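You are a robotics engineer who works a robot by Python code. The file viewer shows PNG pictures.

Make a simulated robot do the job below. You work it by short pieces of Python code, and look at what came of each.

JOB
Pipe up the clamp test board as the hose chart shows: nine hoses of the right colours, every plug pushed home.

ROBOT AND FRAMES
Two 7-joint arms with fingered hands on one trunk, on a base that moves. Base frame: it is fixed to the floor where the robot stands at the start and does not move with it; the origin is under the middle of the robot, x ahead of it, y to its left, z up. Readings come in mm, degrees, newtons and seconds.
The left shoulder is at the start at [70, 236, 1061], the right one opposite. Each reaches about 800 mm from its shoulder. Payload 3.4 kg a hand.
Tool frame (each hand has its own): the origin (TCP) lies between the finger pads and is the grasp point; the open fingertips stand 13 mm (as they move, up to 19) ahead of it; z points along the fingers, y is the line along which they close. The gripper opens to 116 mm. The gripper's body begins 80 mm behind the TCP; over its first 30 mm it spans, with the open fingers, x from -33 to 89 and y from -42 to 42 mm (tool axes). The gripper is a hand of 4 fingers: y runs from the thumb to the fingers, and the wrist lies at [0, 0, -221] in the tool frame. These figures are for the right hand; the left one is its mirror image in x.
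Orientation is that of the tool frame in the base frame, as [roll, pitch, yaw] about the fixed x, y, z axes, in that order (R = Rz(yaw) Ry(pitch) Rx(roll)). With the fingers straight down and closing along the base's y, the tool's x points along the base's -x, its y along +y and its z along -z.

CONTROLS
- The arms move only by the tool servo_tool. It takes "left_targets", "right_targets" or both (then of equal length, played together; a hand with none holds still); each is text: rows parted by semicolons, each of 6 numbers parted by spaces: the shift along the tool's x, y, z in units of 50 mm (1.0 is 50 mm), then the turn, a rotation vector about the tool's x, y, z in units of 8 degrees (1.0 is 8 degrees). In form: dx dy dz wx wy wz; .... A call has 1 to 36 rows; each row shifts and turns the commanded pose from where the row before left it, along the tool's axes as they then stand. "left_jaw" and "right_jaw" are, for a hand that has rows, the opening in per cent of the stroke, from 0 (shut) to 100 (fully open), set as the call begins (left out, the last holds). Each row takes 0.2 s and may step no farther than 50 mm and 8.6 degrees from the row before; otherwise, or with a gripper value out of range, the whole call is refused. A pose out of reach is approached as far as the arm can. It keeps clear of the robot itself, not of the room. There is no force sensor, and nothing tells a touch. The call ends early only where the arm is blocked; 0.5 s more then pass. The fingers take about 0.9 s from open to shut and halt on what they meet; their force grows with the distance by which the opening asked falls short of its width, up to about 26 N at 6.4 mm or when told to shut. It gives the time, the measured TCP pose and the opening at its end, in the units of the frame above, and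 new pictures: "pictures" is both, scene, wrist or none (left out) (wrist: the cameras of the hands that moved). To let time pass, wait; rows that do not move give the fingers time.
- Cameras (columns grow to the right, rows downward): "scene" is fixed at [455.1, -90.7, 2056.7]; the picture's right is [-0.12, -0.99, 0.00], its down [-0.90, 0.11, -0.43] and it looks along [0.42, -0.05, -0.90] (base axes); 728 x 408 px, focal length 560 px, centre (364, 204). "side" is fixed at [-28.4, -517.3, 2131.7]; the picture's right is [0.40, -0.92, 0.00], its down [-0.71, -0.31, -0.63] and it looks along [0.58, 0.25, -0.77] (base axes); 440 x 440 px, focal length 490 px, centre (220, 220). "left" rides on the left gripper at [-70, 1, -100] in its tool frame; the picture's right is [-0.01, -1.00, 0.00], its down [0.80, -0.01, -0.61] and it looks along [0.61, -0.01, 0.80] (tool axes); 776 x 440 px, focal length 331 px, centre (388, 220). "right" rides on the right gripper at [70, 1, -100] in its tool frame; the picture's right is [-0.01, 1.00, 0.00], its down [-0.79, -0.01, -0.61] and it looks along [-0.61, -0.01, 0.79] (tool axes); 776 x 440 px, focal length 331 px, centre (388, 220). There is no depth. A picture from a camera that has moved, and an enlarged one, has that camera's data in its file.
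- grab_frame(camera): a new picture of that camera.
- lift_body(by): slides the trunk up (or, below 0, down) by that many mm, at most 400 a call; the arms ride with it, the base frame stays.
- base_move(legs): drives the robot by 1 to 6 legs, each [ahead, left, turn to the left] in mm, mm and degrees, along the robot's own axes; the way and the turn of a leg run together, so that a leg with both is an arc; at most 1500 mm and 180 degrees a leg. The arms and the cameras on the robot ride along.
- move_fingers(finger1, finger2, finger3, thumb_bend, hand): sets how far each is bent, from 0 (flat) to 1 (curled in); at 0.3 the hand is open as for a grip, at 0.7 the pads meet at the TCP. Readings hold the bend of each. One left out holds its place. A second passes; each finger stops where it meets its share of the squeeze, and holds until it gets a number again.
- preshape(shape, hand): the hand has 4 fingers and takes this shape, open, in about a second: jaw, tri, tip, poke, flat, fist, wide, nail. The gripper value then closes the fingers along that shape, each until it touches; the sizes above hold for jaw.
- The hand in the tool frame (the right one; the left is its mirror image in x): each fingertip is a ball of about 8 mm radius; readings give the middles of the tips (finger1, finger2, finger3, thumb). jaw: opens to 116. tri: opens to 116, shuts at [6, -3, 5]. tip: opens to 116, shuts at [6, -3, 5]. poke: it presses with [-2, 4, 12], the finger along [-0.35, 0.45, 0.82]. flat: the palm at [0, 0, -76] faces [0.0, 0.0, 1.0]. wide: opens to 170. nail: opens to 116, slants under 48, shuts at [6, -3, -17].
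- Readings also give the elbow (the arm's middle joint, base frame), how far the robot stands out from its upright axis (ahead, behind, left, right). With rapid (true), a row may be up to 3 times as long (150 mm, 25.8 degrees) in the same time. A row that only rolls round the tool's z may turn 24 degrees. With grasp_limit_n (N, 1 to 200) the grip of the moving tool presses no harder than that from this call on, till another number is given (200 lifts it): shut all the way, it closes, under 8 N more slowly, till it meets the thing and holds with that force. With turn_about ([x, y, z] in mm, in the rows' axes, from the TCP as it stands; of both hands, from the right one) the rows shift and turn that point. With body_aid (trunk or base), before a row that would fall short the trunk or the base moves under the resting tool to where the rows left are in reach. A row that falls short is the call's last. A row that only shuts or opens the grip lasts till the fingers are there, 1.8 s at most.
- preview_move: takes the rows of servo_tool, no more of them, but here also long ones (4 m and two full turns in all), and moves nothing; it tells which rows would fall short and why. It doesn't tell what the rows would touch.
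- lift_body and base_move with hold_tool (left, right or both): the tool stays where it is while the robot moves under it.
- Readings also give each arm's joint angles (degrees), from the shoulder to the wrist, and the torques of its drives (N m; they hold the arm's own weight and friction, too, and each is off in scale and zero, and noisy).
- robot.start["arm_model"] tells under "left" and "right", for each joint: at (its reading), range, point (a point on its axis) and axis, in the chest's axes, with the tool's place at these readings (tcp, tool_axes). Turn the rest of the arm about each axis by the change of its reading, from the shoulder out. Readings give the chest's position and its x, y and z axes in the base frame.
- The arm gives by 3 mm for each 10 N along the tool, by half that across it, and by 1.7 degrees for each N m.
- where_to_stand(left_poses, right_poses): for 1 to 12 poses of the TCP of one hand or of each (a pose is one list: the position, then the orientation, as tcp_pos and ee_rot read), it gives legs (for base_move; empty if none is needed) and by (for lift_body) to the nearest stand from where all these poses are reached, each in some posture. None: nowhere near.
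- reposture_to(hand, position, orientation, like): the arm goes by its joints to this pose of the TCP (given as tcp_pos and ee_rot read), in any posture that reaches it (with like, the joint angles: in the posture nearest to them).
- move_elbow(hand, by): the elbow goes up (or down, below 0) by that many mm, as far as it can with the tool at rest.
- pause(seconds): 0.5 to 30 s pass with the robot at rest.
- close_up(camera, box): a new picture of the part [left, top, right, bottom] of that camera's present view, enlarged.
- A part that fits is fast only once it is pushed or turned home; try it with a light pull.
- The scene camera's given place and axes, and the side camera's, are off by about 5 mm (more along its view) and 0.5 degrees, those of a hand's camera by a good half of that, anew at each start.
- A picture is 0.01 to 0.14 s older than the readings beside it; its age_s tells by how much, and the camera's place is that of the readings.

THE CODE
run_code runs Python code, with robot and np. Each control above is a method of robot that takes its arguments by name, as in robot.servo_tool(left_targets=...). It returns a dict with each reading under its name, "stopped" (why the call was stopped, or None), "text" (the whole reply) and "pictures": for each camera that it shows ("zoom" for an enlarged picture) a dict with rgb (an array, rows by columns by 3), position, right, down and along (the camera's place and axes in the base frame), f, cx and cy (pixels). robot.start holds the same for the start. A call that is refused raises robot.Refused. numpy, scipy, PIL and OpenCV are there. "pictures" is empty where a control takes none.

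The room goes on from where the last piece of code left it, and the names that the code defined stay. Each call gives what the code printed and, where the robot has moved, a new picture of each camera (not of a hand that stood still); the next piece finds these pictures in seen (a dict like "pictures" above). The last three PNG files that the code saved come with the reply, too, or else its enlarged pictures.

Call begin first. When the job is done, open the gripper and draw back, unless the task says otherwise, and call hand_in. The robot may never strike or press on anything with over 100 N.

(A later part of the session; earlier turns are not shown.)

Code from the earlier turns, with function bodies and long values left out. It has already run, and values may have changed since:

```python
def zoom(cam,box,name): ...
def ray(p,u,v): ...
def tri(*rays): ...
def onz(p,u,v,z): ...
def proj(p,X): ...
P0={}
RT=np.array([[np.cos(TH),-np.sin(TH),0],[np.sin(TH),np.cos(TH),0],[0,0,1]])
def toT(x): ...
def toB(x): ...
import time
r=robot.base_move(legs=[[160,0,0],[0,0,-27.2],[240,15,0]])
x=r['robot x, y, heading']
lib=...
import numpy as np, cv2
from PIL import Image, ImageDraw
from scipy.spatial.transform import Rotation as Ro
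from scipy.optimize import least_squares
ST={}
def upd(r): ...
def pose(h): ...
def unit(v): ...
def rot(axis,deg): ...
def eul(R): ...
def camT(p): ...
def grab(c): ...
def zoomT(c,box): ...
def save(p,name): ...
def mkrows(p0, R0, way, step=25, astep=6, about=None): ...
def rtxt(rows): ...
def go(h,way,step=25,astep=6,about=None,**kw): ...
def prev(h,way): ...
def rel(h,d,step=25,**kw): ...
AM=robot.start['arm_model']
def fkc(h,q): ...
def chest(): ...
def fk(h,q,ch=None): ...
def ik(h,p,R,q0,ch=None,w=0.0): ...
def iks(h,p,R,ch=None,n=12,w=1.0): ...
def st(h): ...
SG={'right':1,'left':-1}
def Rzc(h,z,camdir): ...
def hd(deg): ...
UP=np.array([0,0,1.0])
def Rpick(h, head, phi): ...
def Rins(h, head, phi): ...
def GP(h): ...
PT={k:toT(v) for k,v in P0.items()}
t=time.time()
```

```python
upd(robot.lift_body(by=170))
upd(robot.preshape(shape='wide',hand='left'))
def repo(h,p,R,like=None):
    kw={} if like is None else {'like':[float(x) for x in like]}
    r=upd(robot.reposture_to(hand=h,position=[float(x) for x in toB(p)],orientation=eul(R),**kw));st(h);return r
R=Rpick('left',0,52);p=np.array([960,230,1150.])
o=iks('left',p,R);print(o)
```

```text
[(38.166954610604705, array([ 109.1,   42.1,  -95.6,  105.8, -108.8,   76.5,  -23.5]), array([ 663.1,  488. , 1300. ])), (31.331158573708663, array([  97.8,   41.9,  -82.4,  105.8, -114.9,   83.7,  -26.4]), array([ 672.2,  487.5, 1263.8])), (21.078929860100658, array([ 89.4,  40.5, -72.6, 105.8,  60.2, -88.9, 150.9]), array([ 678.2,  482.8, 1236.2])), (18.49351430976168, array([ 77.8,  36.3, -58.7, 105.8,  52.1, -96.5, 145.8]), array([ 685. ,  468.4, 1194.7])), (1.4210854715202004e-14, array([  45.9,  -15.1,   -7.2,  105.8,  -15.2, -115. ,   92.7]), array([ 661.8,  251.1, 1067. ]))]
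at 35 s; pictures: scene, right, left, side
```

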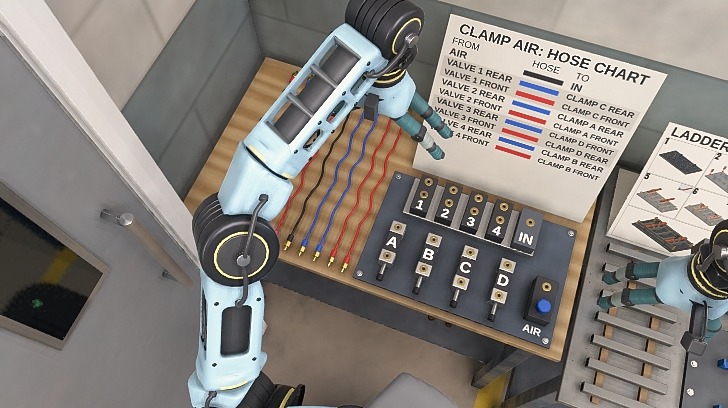

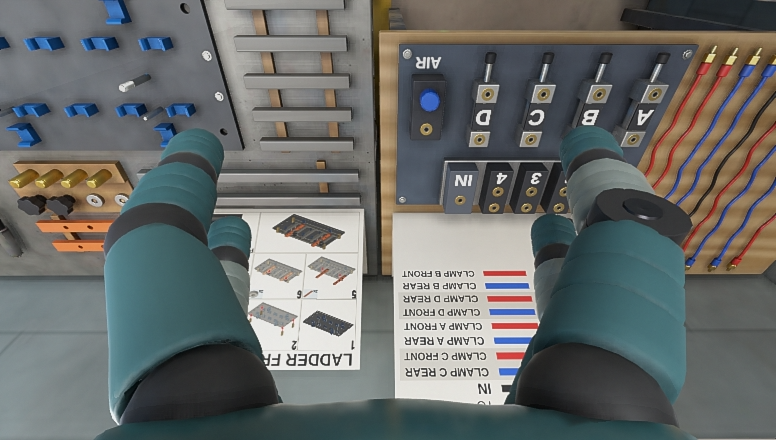

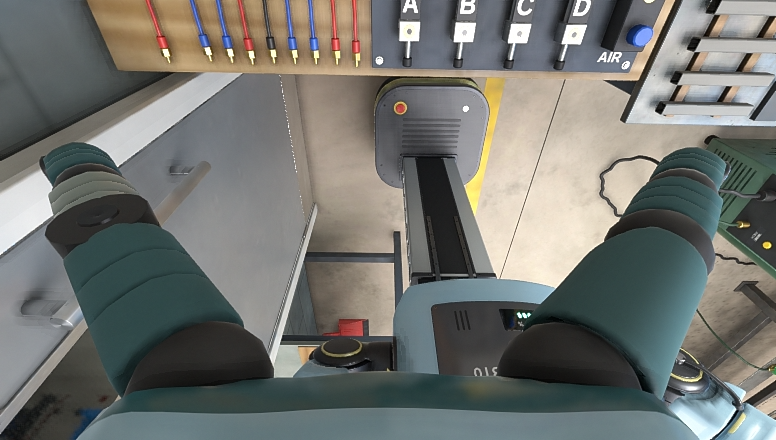

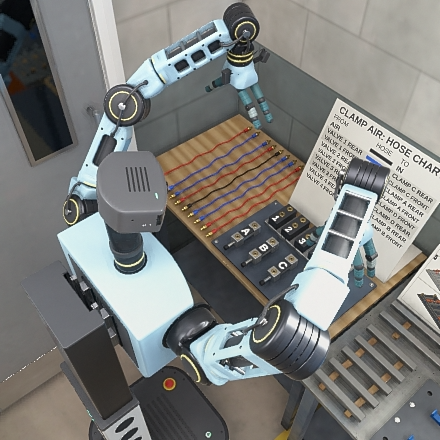

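```python
L=camT(seen['left']);Sc=camT(seen['scene']);Sd=camT(seen['side'])
print('handle bottom',tri(ray(L,206,166),ray(Sc,189,283)),tri(ray(L,176,170),ray(Sc,163,258)))
print('handle top',tri(ray(L,66,316),ray(Sc,126,219)))
print('other table corner',onz(L,622,122,830),'table edge',onz(L,400,76,845),onz(L,118,70,845))
print('base',onz(L,375,150,250),onz(L,489,150,250),onz(L,430,84,250))
upd(robot.base_move(legs=[[60,-70,0]]))
x=ST['robot x, y, heading'];print(toT([x[0],x[1],0]))
R=Rpick('left',0,52);p=np.array([990,160,1130.])
o=iks('left',p,R);print(o)
```

```text
handle bottom (array([646.7, 595.2, 926.5]), [0.5988000823610464, 0.5988000823612158]) (array([662.8, 637.4, 971.3]), [12.880460556415933, 12.880460556415919])
handle top (array([ 645.9,  600.1, 1255.8]), [0.15622493284192357, 0.15622493284192268])
other table corner [ 703.7 -203.4  830. ] table edge [787.9 241.2 845. ] [791.3 740.2 845. ]
base [360.1 309.2 250. ] [ 366.2 -146.1  250. ] [615.4 112.3 250. ]
[444.5  16.9   0. ]
[(30.48544413832016, array([ 102.4,   44.9,  -90.4,  113.5, -114.2,   80.5,  -19.6]), array([ 717.8,  431.5, 1276.5])), (23.253923013458902, array([  83.2,   42.4,  -69.2,  113.5, -123.5,   91.7,  -25.8]), array([ 728.7,  423.3, 1215. ])), (18.058414644058672, array([ 82.4,  42.2, -68.3, 113.5,  56. , -92.2, 153.9]), array([ 729.1,  422.4, 1212.5])), (6.003863416119373, array([ -50. ,  141. ,   58.7,  113.6, -101.3,   61.9,  -13.3]), array([ 693.1,  411.6, 1366.3])), (1.4210854715202004e-14, array([  38.2,  -18.8,   -8. ,  113.5,  -20.5, -115. ,   89.3]), array([ 692. ,  166.4, 1046.2]))]
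at 36 s; pictures: scene, right, left, side
```

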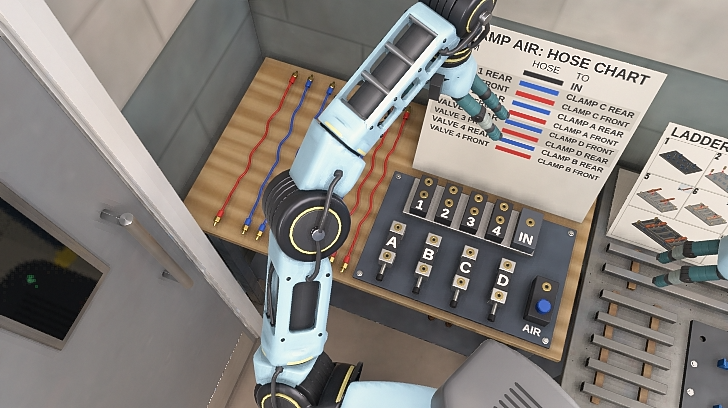

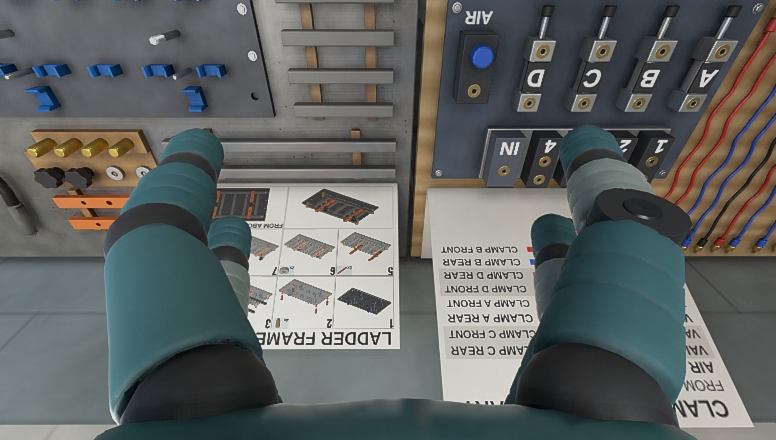

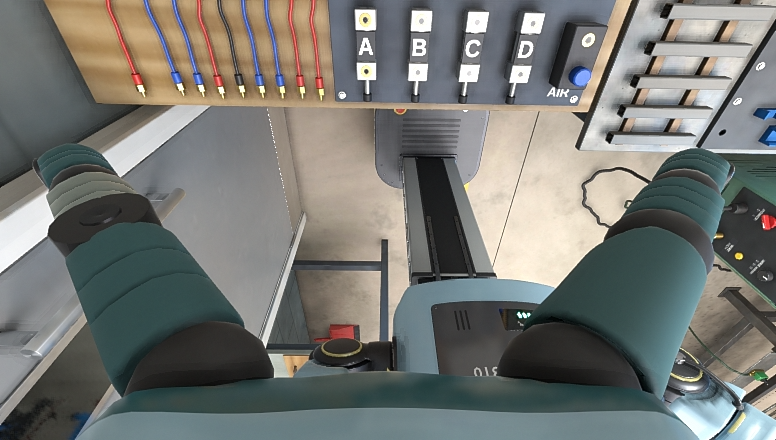

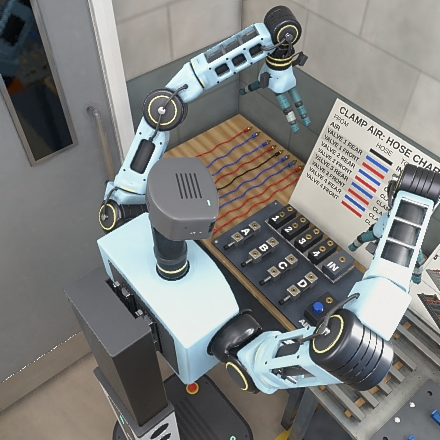

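```python
R=Rpick('left',0,52);p=np.array([1020,140,1080.])
print(prev('left',[(p,R)]))
r=go('left',[(p,R)],pictures='wrist');st('left')
```

```text
every row is in reach
left fingertips at the last pose, as now bent (base frame): [[1019.0, -266.0, 1102.0], [993.0, -252.0, 1079.0], [906.0, -419.0, 1078.0], [931.0, -434.0, 1102.0]]
left p [1021.2  140.4 1078.9] z [0.62, 0.0, -0.79] x [-0.79, 0.0, -0.62] q [126, 30, -127, 107, -106, 55, -8] elb [ 724.8  375.3 1357.7] w 169.8
at 40 s; pictures: scene, left, side
```

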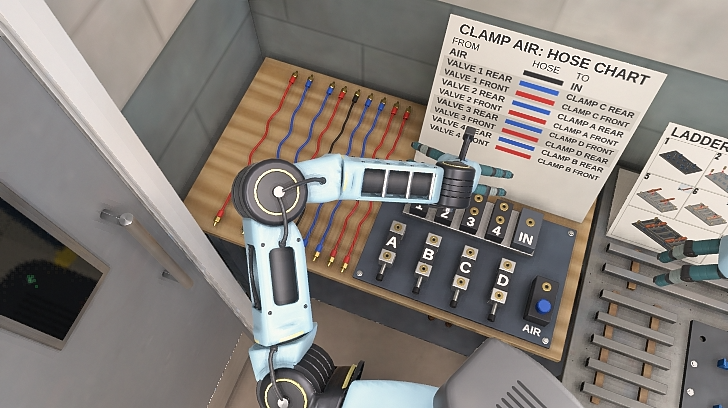

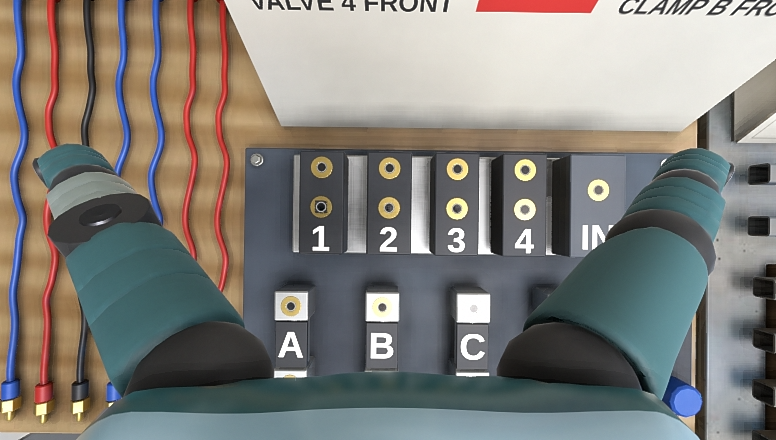

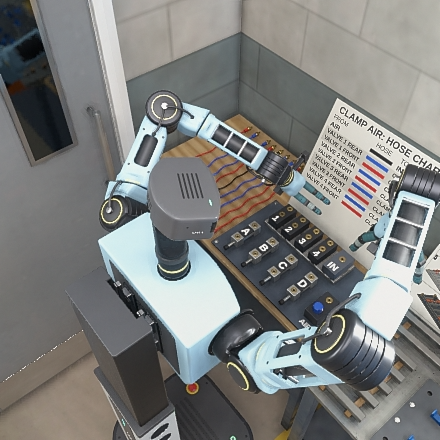

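```python
a=zoomT('left',[280,145,430,230]);save(a,'a')
b=zoomT('left',[260,275,410,360]);save(b,'b')
c=zoomT('left',[0,365,130,440]);save(c,'c')
L=grab('left');p,R=pose('left')
print(R.T@(L['position']-p),np.round(R.T@L['right'],4).tolist(),np.round(R.T@L['along'],4).tolist())
for k in PT:print(k,proj(L,PT[k]))
```

```text
[-71.4   2.4 -98.5] [-0.0111, -1.0, 0.0002] [0.6061, -0.0065, 0.7953]
1R [323.7 178.1]
1F [323.9 217.2]
2R [391.3 177.7]
2F [390.6 217.1]
3R [458.  178.4]
3F [458.7 219.3]
4R [525.4 179.4]
4F [525.  218.2]
IN [598.3 199.1]
AR [292.5 314.5]
AF [291.2 393.3]
BR [383.9 315.5]
BF [382.2 393.7]
CR [474.7 316. ]
CF [472.9 394.2]
DR [564.9 316.9]
DF [563.8 395.3]
AIR [664.7 341.2]
btn [679.7 405.8]
at 40 s; pictures: a.png, b.png, c.png
```

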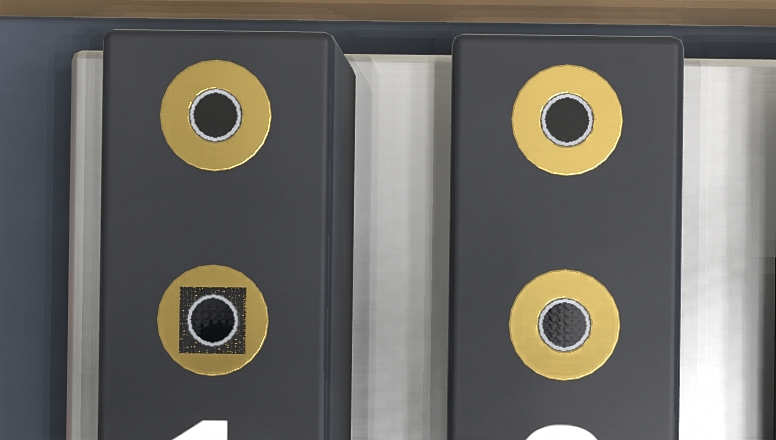

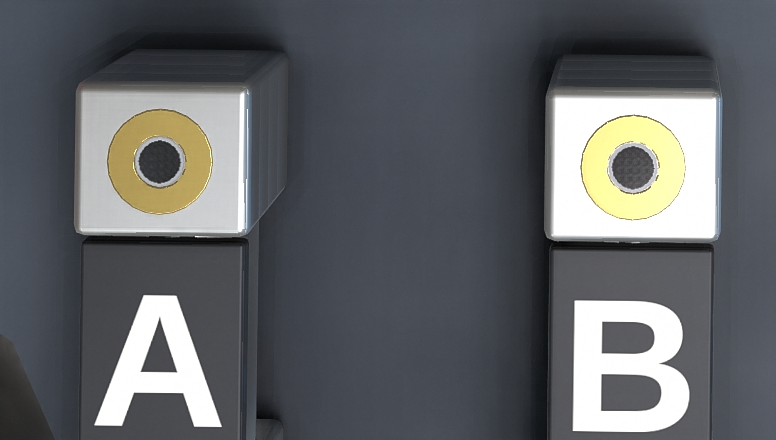

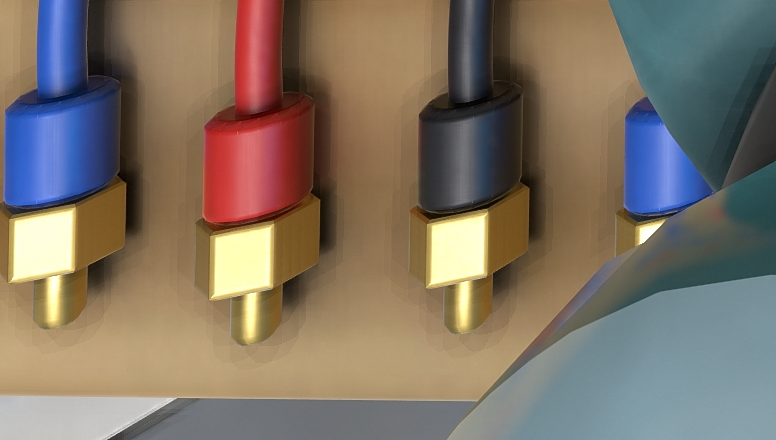

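```python
lib2=r'''
from scipy import ndimage as ndi
def boxat(full,uv,k=6):
    H,W=full['rgb'].shape[:2];w,h=W/k,H/k
    l=min(max(uv[0]-w/2,0),W-w);t=min(max(uv[1]-h/2,0),H-h);return [l,t,l+w,t+h]
def findport(z,X,tol=14):
    uv=proj(z,X);s=z['f']/((X-z['position'])@z['along'])
    im=z['rgb'].astype(float);R_,G_,B_=im[...,0],im[...,1],im[...,2]
    yel=((R_-B_)>45)&((G_-B_)>30)&(G_>0.68*R_)
    yel=ndi.binary_opening(yel,iterations=1)
    lab,n=ndi.label(yel);best=None
    for i,sl in enumerate(ndi.find_objects(lab)):
        m=lab[sl]==i+1
        if m.sum()<40*s*s or m.sum()>700*s*s: continue
        if sl[0].start==0 or sl[1].start==0 or sl[0].stop==im.shape[0] or sl[1].stop==im.shape[1]: continue
        f=ndi.binary_fill_holes(m)
        if f.sum()<1.1*m.sum(): continue
        cs,_=cv2.findContours(f.astype(np.uint8),cv2.RETR_EXTERNAL,cv2.CHAIN_APPROX_NONE)
        (cx,cy),(a,b),ang=cv2.fitEllipse(max(cs,key=len))
        fill=f.sum()/(np.pi*(a+1)*(b+1)/4)
        hy,hx=ndi.center_of_mass(f&~m)
        if abs(fill-1)>0.04 or np.hypot(hx-cx,hy-cy)>0.7*s: continue
        c=np.array([cx+sl[1].start+.5,cy+sl[0].start+.5]);d=np.linalg.norm(c-uv)/s
        if d<tol and (best is None or d<best[0]): best=(d,c,max(a,b)/s)
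    return best
OBS=[]
def survey(c,keys=None,k=3,tol=14):
    full=grab(c);H,W=full['rgb'].shape[:2];got=[];zs=[]
    tool=pose(c) if c in('left','right') else None
    for n in keys or [x for x in PT if x!='btn']:
        uv=proj(full,PT[n])
        if not(15<uv[0]<W-15 and 15<uv[1]<H-15) or (PT[n]-full['position'])@full['along']<0: continue
        z=None
        for zz in zs:
            w=proj(zz,PT[n]);m=22*zz['f']/((PT[n]-zz['position'])@zz['along'])
            if m<w[0]<W-m and m<w[1]<H-m: z=zz
        if z is None: z=zoomT(c,boxat(full,uv,k));zs.append(z)
        b=findport(z,PT[n],tol)
        if b:
            OBS.append(dict(c=c,n=n,xy=(b[1]-[z['cx'],z['cy']])/z['f'],pos=z['position'],M=np.c_[z['right'],z['down'],z['along']],tool=tool));got.append(n)
    print(c,got);return full
'''
open('lib2.py','w').write(lib2);exec(lib2)
t=time.time()
for k in PT: PT[k]=PT[k]+[6,1,0]
survey('left');survey('right');print(time.time()-t)
for p,R in [([940,60,1040.],Rpick('left',0,52)),([930,-20,1040.],Rpick('left',-30,45)),([900,200,1020.],Rpick('left',-40,30))]:
    print(prev('left',[(np.array(p),R)]).split('\n')[0])
    go('left',[(np.array(p),R)]);upd(robot.pause(seconds=0.5));st('left');f=survey('left')
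print(time.time()-t)
```

```text
left ['1R', '1F', '2R', '2F', '3R', '3F', '4R', 'AR']
right ['4R', '4F', 'IN', 'AR', 'AF', 'BR', 'BF', 'CR', 'CF', 'DR', 'DF', 'AIR']
15.640233993530273
every row is in reach
left p [ 939.5   59.  1041.3] z [0.61, 0.01, -0.79] x [-0.79, 0.0, -0.61] q [123, 19, -122, 118, -112, 63, 16] elb [ 748.4  319.4 1361.5] w 169.8
left ['1R', '1F', '2R', '2F', '3R', '3F', '4R', '4F', 'IN', 'AR', 'BR', 'BF', 'CR']
every row is in reach
left p [ 930.1  -18.8 1041.4] z [0.61, -0.36, -0.7] x [-0.61, 0.35, -0.71] q [121, 18, -124, 119, -130, 45, 5] elb [ 749.4  320.8 1353. ] w 169.8
left ['3R', '3F', '4R', '4F', 'IN', 'AR', 'CR', 'CF', 'DR']
every row is in reach
left p [ 898.   200.3 1018.6] z [0.66, -0.56, -0.5] x [-0.38, 0.32, -0.87] q [109, 89, -132, 137, -138, 17, -54] elb [ 542.5  528.6 1221.2] w 169.8
left ['1R', '1F', '2R', '2F', '3R', '3F', '4R', '4F', 'AR', 'AF', 'BR', 'CR', 'CF', 'DR', 'DF', 'AIR']
51.00851345062256
at 48 s; pictures: scene, left, side, 107_zoom.png, 108_zoom.png, 109_zoom.png
```

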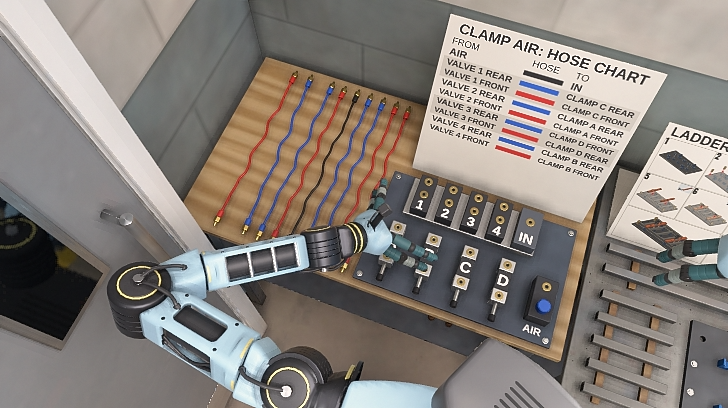

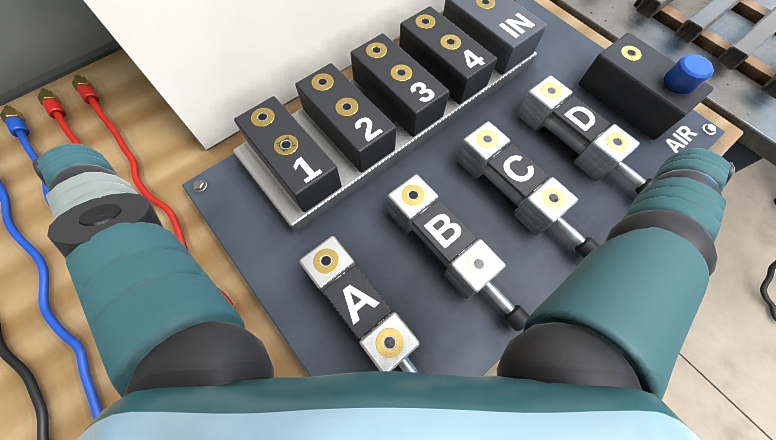

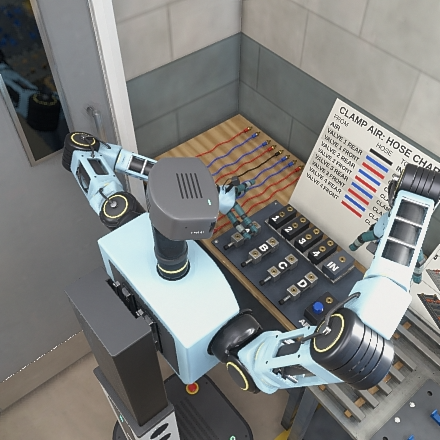

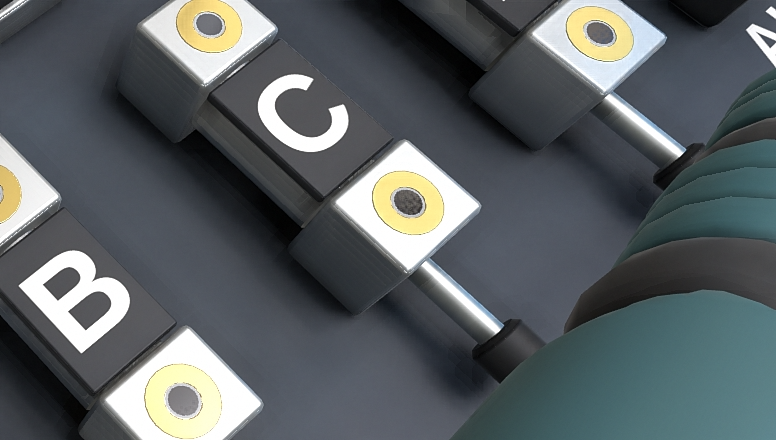

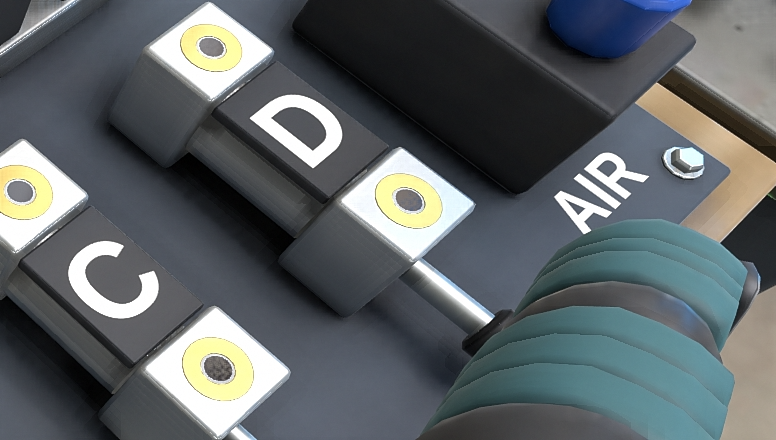

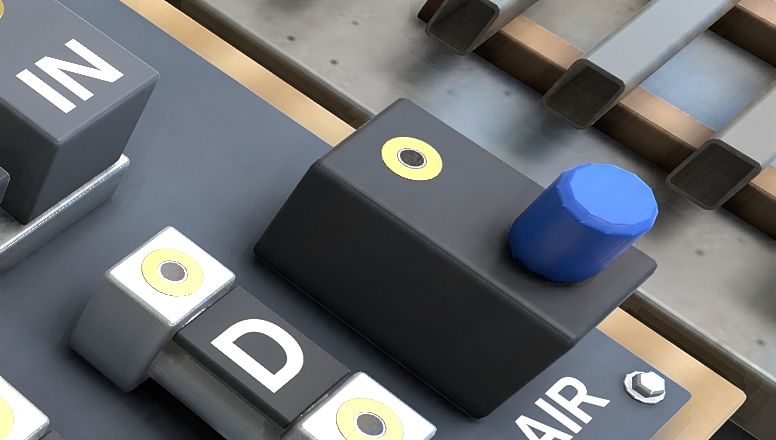

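```python
go('left',[(np.array([1000,140,1070.]),Rpick('left',0,60))]);st('left')
R=Rins('left',0,20);p=np.array([990,140,1040.])
o=iks('left',p,R);print(o)
R1=Rzc('left',[0.4,0,-0.9],[0,-1,0]);R2=Rzc('left',[0.4,0,-0.9],[0,1,0])
pm=np.array([1000,140,1060.])
print(prev('left',[(pm,R1),(p,R)]));print(prev('left',[(pm,R2),(p,R)]))
```

```text
left p [1001.5  140.  1071. ] z [0.5, 0.0, -0.87] x [-0.87, -0.0, -0.5] q [109, 37, -106, 106, -106, 71, -18] elb [ 736.2  401.7 1296. ] w 169.8
[(25.777488818559647, array([ 82.4,  35.5, -77.6,  99.1,  67.4, -89.2, -28.9]), array([ 749.5,  392.7, 1204.2])), (21.09174484123264, array([  75.7,   33.9,  -69.5,   99.1, -117.6,   93.9,  148.9]), array([ 748.9,  386.9, 1179.9])), (18.744034381766653, array([  91.1,   36.4,  -88.3,   99.1, -106.5,   83. ,  153.3]), array([ 749. ,  395.9, 1235.5])), (17.436629177197972, array([ 70.7,  32. , -63.2,  99.1,  58.2, -97.6, -33.2]), array([ 747.8,  380.1, 1160.9]))]
left hand would fall short: row 7, 8 (row 7: joint 7 at its end (1 is at the shoulder); short by 3.0 mm and 9.0 degrees; another posture of the arm reaches the last pose; with body_aid the robot looks for a place from which the rows are in reach)
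left fingertips at the last pose, as now bent (base frame): [[878.0, -407.0, 1046.0], [910.0, -424.0, 1059.0], [998.0, -256.0, 1058.0], [966.0, -239.0, 1046.0]]
every row is in reach
left fingertips at the last pose, as now bent (base frame): [[878.0, -407.0, 1046.0], [910.0, -424.0, 1059.0], [998.0, -256.0, 1058.0], [966.0, -239.0, 1046.0]]
at 50 s; pictures: scene, left, side
```

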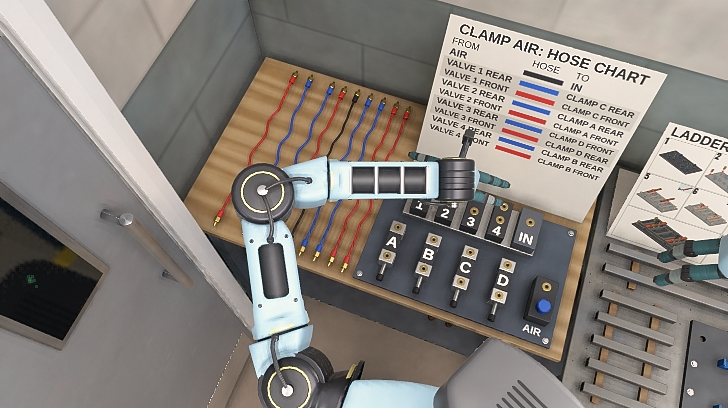

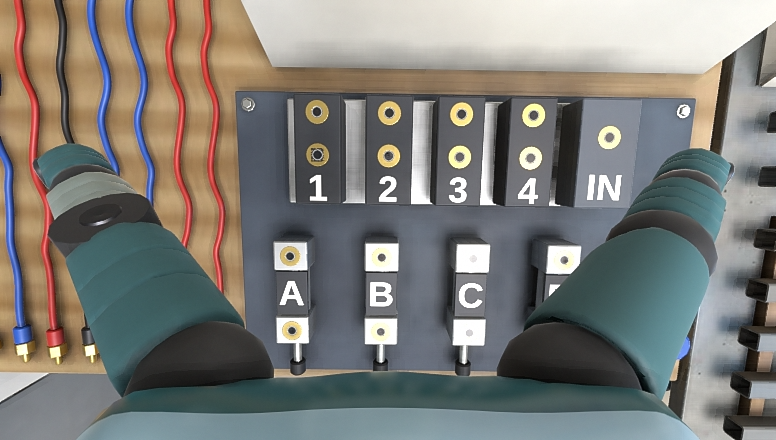

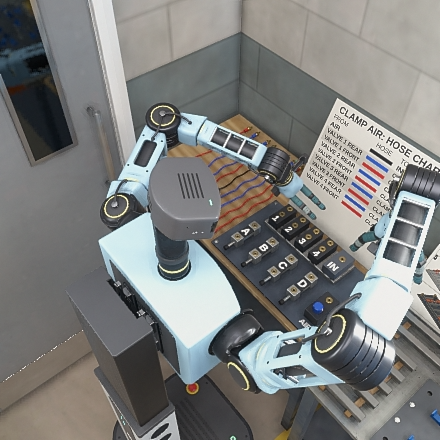

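```python
survey('left')
go('left',[(np.array([970,170,1040.]),Rzc('left',[0.25,0,-0.97],[0,1,0]))],astep=8);upd(robot.pause(seconds=0.5));st('left');survey('left')
go('left',[(np.array([920,150,1000.]),Rins('left',0,5))],astep=8);upd(robot.pause(seconds=0.5));st('left');f=survey('left');save(f,'a')
go('left',[(np.array([920,20,1000.]),Rins('left',-10,10))],astep=8);upd(robot.pause(seconds=0.5));st('left');f=survey('left');save(f,'b')
survey('scene',k=5);survey('side',k=5)
```

```text
left ['1R', '1F', '2R', '2F', '3R', '3F', '4R', 'IN', 'AR', 'AF', 'BR', 'BF', 'DR']
left p [ 970.9  170.2 1038.9] z [0.25, -0.0, -0.97] x [0.0, -1.0, 0.0] q [102, 41, -101, 102, -95, 78, 61] elb [ 733.7  420.  1275.1] w 169.8
left ['1R', '1F', '2R', '2F', '3R', '3F', '4R', '4F', 'IN', 'BR', 'CR', 'DR', 'DF']
left p [918.8 148.4 999.4] z [0.09, -0.0, -1.0] x [1.0, -0.0, 0.09] q [98, 39, -101, 105, -90, 81, 155] elb [ 741.4  410.4 1251.8] w 169.8
left ['1R', '1F', '2R', '2F', '3R', '3F', '4R', '4F', 'AR', 'BR', 'CR', 'DR']
left p [ 920.    18.9 1000.6] z [0.17, -0.03, -0.99] x [0.97, -0.17, 0.17] q [97, 17, -100, 95, -93, 78, 158] elb [ 780.7  311.2 1257.8] w 169.8
left ['2R', '2F', '3R', '3F', '4R', '4F', 'IN', 'BR', 'CR', 'DR', 'AIR']
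scene ['AR', 'AF', 'BR', 'BF', 'CR', 'CF', 'DR', 'DF', 'AIR']
side ['1F', '4R', 'IN', 'AR', 'AF', 'BF', 'CR', 'CF', 'DR', 'DF', 'AIR']
at 59 s; pictures: scene, left, side, a.png, b.png
```

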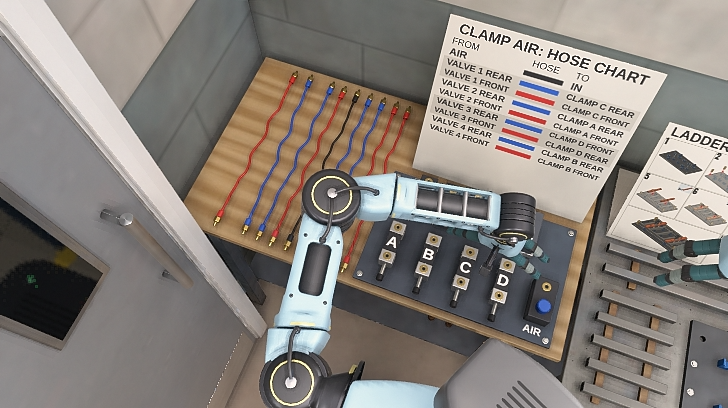

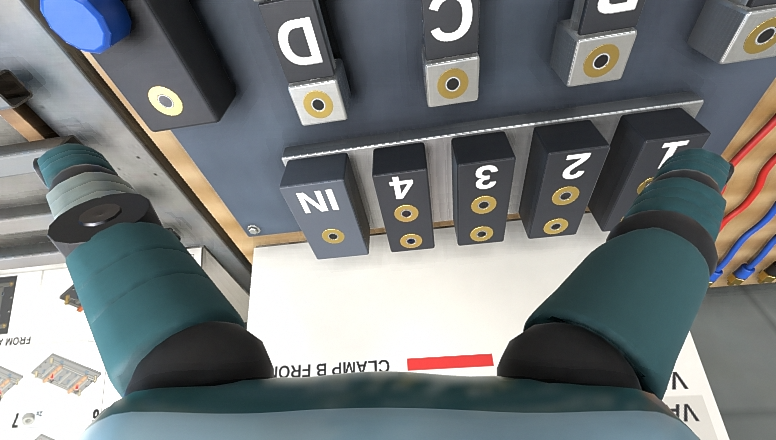

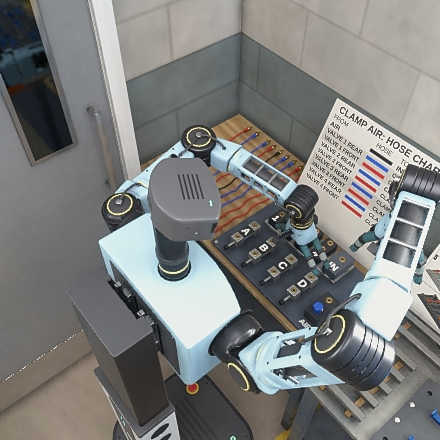

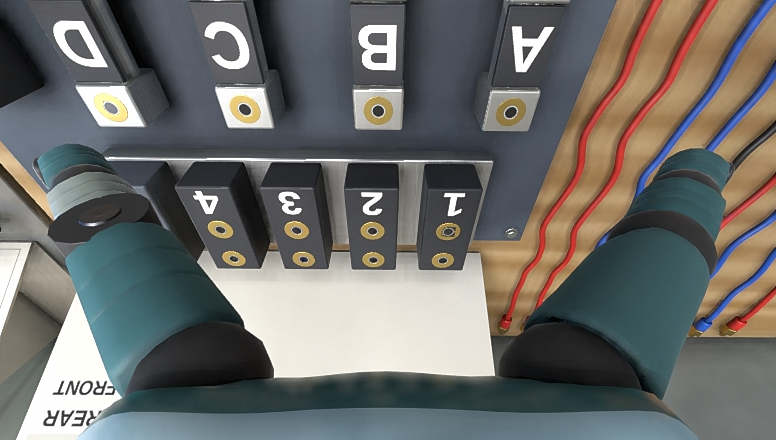

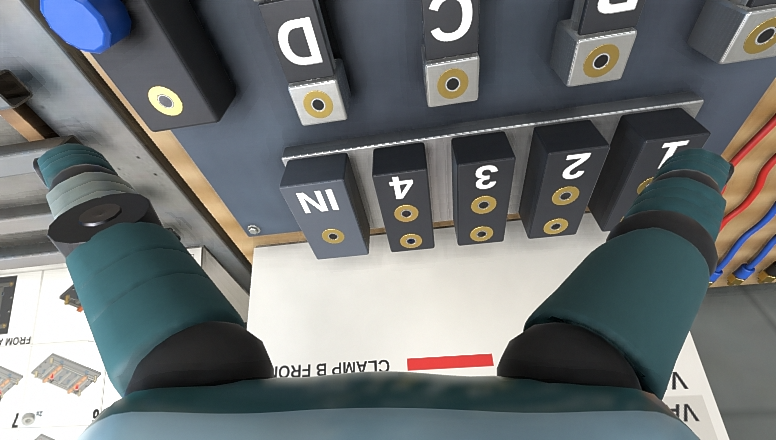

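```python
seenp=[]
for o in OBS:
    if o['tool'] is not None and not any(np.allclose(o['pos'],s) for s in seenp):
        seenp.append(o['pos']);p,R=o['tool'];print(o['c'],R.T@(o['pos']-p),np.round(Ro.from_matrix(R.T@o['M']).as_rotvec(degrees=True),2).tolist())
lib3=r'''
CORR={c:np.zeros(6) for c in('left','right','scene','side')}
def ba():
    names=[k for k in PT if k!='btn'];cams=list(CORR)
    views=[];vi=[]
    for o in OBS:
        for i,s in enumerate(views):
            if np.allclose(o['pos'],s): vi.append(i);break
        else: views.append(o['pos']);vi.append(len(views)-1)
    nv=len(views);N=len(names)
    def f(x,full=False):
        P=x[:3*N].reshape(N,3);C=x[3*N:3*N+24].reshape(4,6);V=x[3*N+24:].reshape(nv,6);res=[]
        Rc=Ro.from_rotvec(np.radians(C[:,3:])).as_matrix();Rv=Ro.from_rotvec(np.radians(V[:,3:])).as_matrix()
        for o,j in zip(OBS,vi):
            ci=cams.index(o['c']);M=o['M']@Rc[ci]@Rv[j];pos=o['pos']+o['M']@(C[ci,:3]+V[j,:3])
            d=M.T@(P[names.index(o['n'])]-pos);res+=list((d[:2]-o['xy']*d[2])/(0.15 if ci<2 else 0.3))
        if full: return np.array(res),V
        pr=(C/np.array([[3,3,3,.3,.3,.3]]*2+[[5,5,8,.5,.5,.5]]*2)).ravel()
        return np.r_[res,pr,(V/[.4,.4,.4,.06,.06,.06]).ravel()]
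    x0=np.r_[np.array([PT[k] for k in names]).ravel(),np.zeros(24+6*nv)]
    s=least_squares(f,x0,loss='soft_l1',f_scale=2.0);x=s.x
    r,V=f(x,True);print('rms',np.sqrt((r**2).mean()),'max',np.abs(r).max());print(np.round(V,2).tolist())
    for i,k in enumerate(names): PT[k]=x[3*i:3*i+3]
    for i,c in enumerate(cams): CORR[c]=x[3*N+6*i:3*N+6*i+6];print(c,np.round(CORR[c],2).tolist())
def cc(p,c):
    q=dict(p);M=np.c_[p['right'],p['down'],p['along']];k=CORR[c]
    q['position']=p['position']+M@k[:3];M=M@Ro.from_rotvec(np.radians(k[3:])).as_matrix()
    q['right'],q['down'],q['along']=M.T;return q
def G(c): return cc(grab(c),c)
def Z(c,box): return cc(zoomT(c,box),c)
def Zat(c,X,k=6,full=None):
    full=full or G(c);return Z(c,boxat(full,proj(full,X),k))
'''
open('lib3.py','w').write(lib3);exec(lib3);ba()
for k in PT:print(k,PT[k])
```

```text
left [-71.4   2.4 -98.5] [-29.1, 29.4, -87.13]
right [  71.3    1.9 -100.8] [-29.13, -29.37, 86.97]
left [-70.2   3.3 -99.8] [-28.97, 29.38, -87.0]
left [ -70.4    1.  -100.2] [-29.14, 29.37, -86.93]
left [ -70.7    2.7 -100.6] [-29.1, 29.45, -86.98]
left [-69.5   1.9 -99.2] [-29.34, 29.47, -87.02]
left [-71.9   0.6 -99.7] [-29.24, 29.54, -87.01]
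left [ -68.3   -1.6 -101.8] [-29.1, 29.38, -87.03]
left [ -69.4   -2.4 -100.4] [-29.12, 29.45, -86.84]
rms 0.3000486009902237 max 1.8872189174161729
[[0.12, 0.58, -0.2, -0.08, -0.0, 0.01], [-0.02, 0.04, 0.0, -0.01, 0.01, 0.0], [0.12, -0.5, -0.07, 0.02, -0.0, 0.02], [-0.34, 0.14, 0.34, -0.01, 0.01, 0.01], [-0.42, 0.01, 0.15, -0.01, -0.08, -0.05], [0.28, -0.13, -0.25, 0.05, 0.03, 0.07], [-0.08, 0.43, 0.11, -0.01, -0.01, -0.0], [0.24, -0.6, 0.23, 0.03, 0.0, -0.03], [0.05, 0.09, -0.37, -0.01, 0.04, -0.03], [-0.01, -0.01, -0.02, 0.0, -0.0, -0.0], [-0.0, -0.0, -0.01, 0.0, 0.0, 0.0]]
left [0.35, 3.46, -3.68, -0.22, 0.06, 0.08]
right [-0.98, 2.35, 0.0, -0.16, 0.22, 0.04]
scene [-0.9, -1.71, -9.58, 0.1, -0.03, -0.05]
side [-0.72, -0.29, -2.91, 0.19, 0.12, 0.06]
1R [1060.9  199.6  911.8]
1F [1025.9  199.8  911.8]
2R [1060.6  139.6  911.7]
2F [1025.6  139.8  911.7]
3R [1060.3   79.6  911.7]
3F [1025.3   79.8  911.7]
4R [1060.    19.6  911.6]
4F [1025.    19.8  911.7]
IN [1042.6  -45.4  911.6]
AR [934.  230.3 895.7]
AF [861.  230.7 895.7]
BR [933.6 145.4 895.6]
BF [860.5 145.8 895.7]
CR [933.1  60.3 895.6]
CF [860.2  60.7 895.4]
DR [932.7 -24.7 895.5]
DF [859.7 -24.3 895.5]
AIR [ 912.2 -114.6  901.5]
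btn [ 866.7 -112.9  910.6]
at 59 s; pictures: none, as the robot has not moved
```

```python
lib4=r'''
CM={'left':(np.array([-70.1,1,-100.]),Ro.from_rotvec([-29.14,29.43,-86.99],degrees=True).as_matrix()),'right':(np.array([70.1,1,-100.]),Ro.from_rotvec([-29.14,-29.43,86.99],degrees=True).as_matrix())}
def poser(h):
    return toT(ST[h+'_tcp_pos']), RT.T@Ro.from_euler('xyz',ST[h+'_ee_rot'],degrees=True).as_matrix()
def posefrom(h,p):
    M=np.c_[p['right'],p['down'],p['along']];R=Ro.from_matrix(M@CM[h][1].T).as_matrix();return p['position']-R@CM[h][0],R
def posec(h): return posefrom(h,grab(h))
'''
open('lib4.py','w').write(lib4);exec(lib4)
go('left',[(np.array([900,200,1010.]),Rins('left',0,0)),(np.array([870,320,960.]),Rins('left',0,0))]);st('left')
for i in range(4):
    a=poser('left')[0];b=posec('left')[0];print(a,b)
    rel('left',[0,0,-5])
V1=G('left');save(V1,'a')
z1=Zat('left',np.array([830,330,858.]),3);save(z1,'b')
```

```text
left p [870.7 321.9 961.8] z [0.0, 0.01, -1.0] x [1.0, -0.0, 0.0] q [96, 70, -105, 114, -92, 80, 133] elb [ 630.9  503.1 1233. ] w 169.9
[870.7 321.9 961.8] [871.9 323.2 961.6]
[870.6 320.6 956.1] [871.9 324.  957.9]
[870.9 321.8 950.9] [872.3 323.8 951.5]
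[871.4 322.  946.4] [872.9 324.1 946.6]
at 66 s; pictures: scene, left, side, a.png, b.png
```

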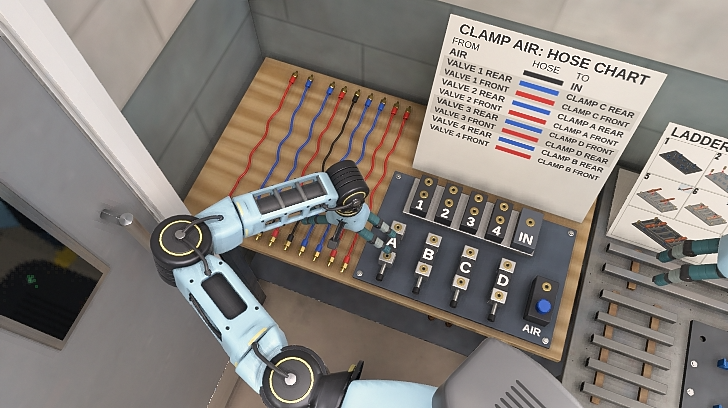

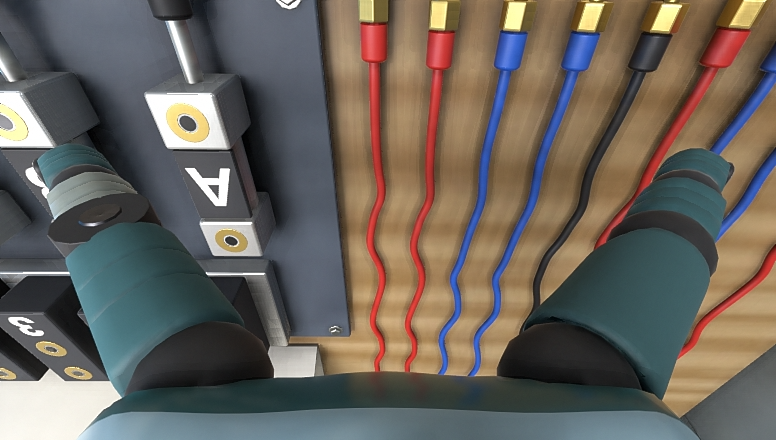

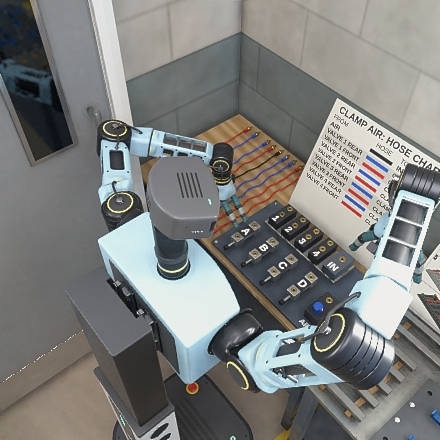

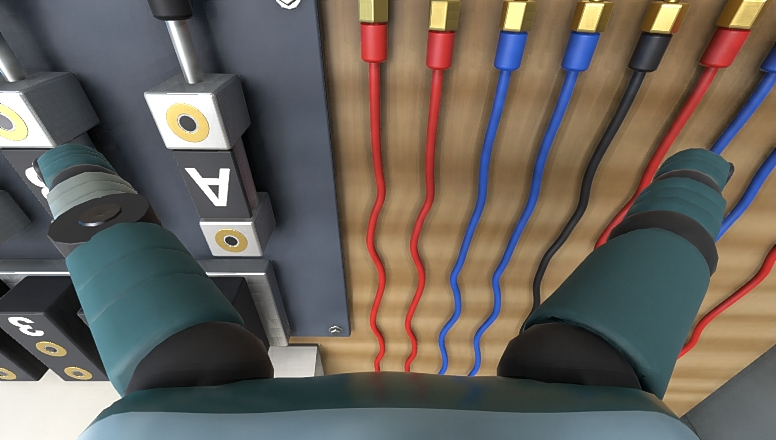

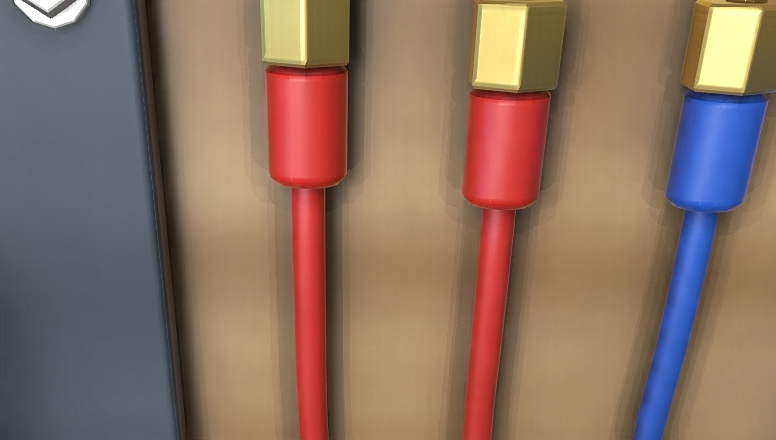

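```python
upd(robot.lift_body(by=60,hold_tool='left'))
rel('left',[-65,0,0]);st('left')
V2=G('left');z2=Zat('left',np.array([828,330,858.]),3);save(z2,'b')
z3=Zat('scene',np.array([828,330,858.]),6);save(z3,'c')
```

```text
left p [805.9 321.5 941.8] z [0.01, 0.01, -1.0] x [1.0, -0.0, 0.01] q [88, 77, -112, 124, -105, 70, 140] elb [ 598.3  517.  1274.1] w 169.9
at 69 s; pictures: scene, right, left, side, b.png, c.png
```

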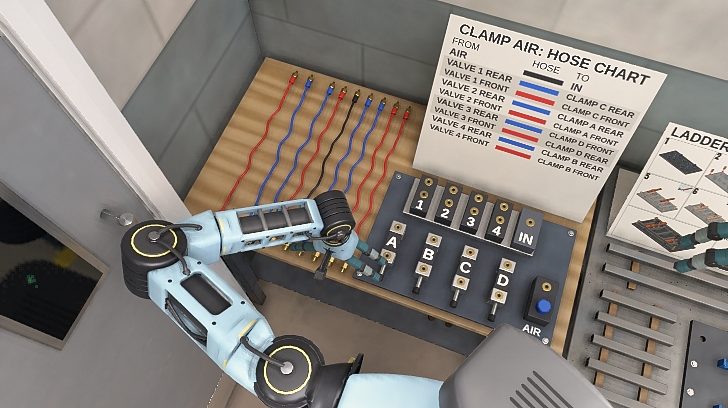

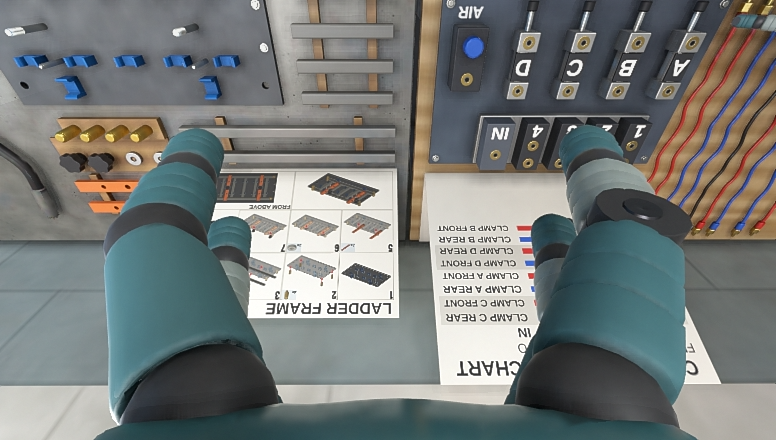

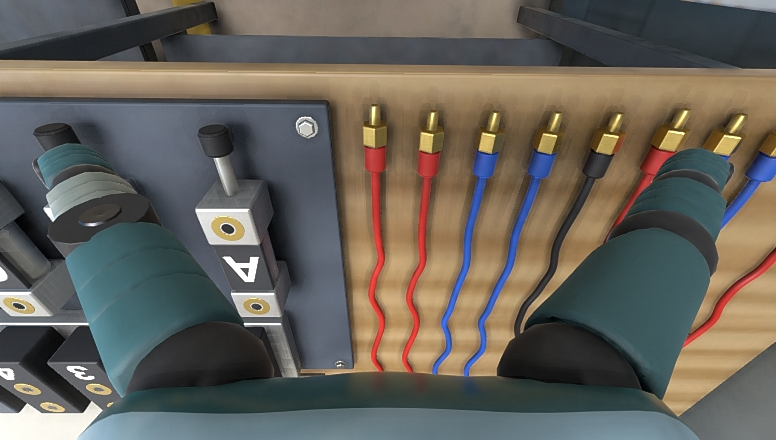

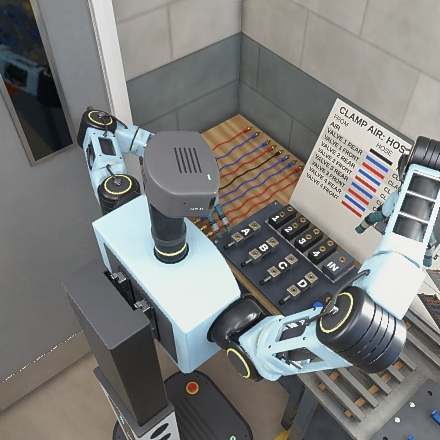

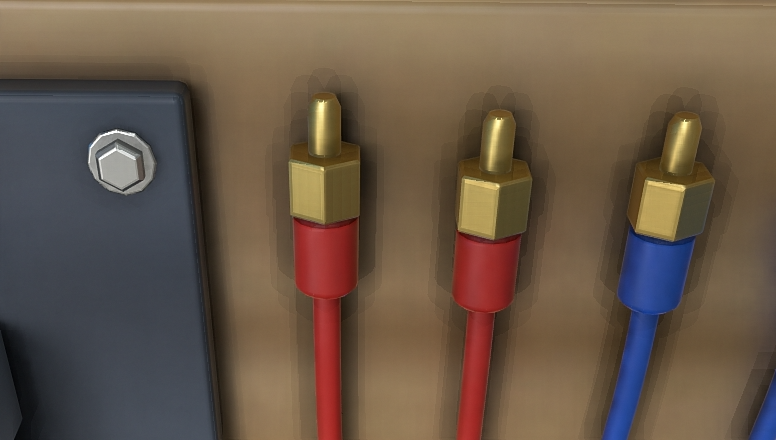

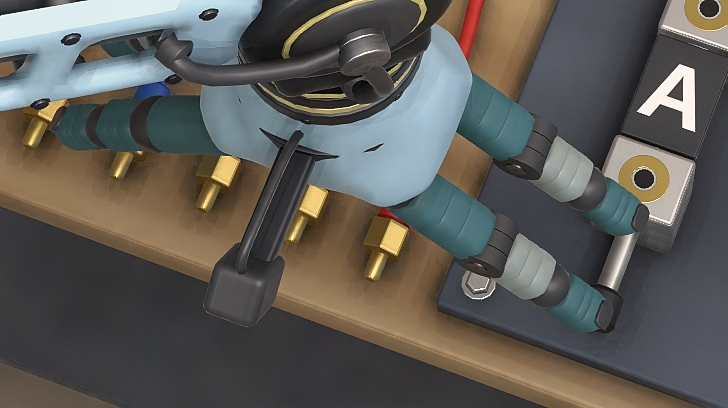

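```python
upd(robot.base_move(legs=[[-40,-50,0]],hold_tool='left'));st('left')
for a,b in [((324,100),(371,276)),((499,116),(292,238)),((683,118),(205,206))]:
    print(tri(ray(z2,*a),ray(z3,*b)))
zc=859
for nm,z,q in [('tip',z2,(324,93)),('nipL',z2,(308,135)),('nipR',z2,(341,135)),('nipbase',z2,(324,152)),('hexL',z2,(289,180)),('hexR',z2,(360,180)),('slL',z1,(268,120)),('slR',z1,(347,120)),('sl0',z1,(308,68)),('sl1',z1,(308,183)),('hoseL',z1,(293,220)),('hoseR',z1,(325,220))]:
    print(nm,onz(z,*q,zc))
print('board corner',tri(ray(z2,186,90),ray(z3,440,300)))
```

```text
left p [805.7 321.9 941.9] z [0.0, -0.0, -1.0] x [1.0, -0.0, 0.0] q [88, 77, -110, 112, -100, 69, 127] elb [ 557.7  468.  1279.2] w 169.9
(array([802.3, 317.2, 859.2]), [0.39939101627610757, 0.3993910162762658])
(array([805.7, 350.8, 858.9]), [0.15771808706130985, 0.15771808706138715])
(array([805.7, 386.1, 859.8]), [0.023159538077159533, 0.023159538077123374])
tip [801.5 317.3 859. ]
nipL [809.6 314.1 859. ]
nipR [809.6 320.5 859. ]
nipbase [813.  317.1 859. ]
hexL [818.8 310.  859. ]
hexR [818.8 324.2 859. ]
slL [831.9 309.8 859. ]
slR [831.8 323.1 859. ]
sl0 [824.3 316.7 859. ]
sl1 [841.7 316.4 859. ]
hoseL [847.7 313.6 859. ]
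hoseR [847.7 319.3 859. ]
board corner (array([803.6, 290.3, 852.7]), [0.4629280782814088, 0.462928078281259])
at 71 s; pictures: scene, right, side
```

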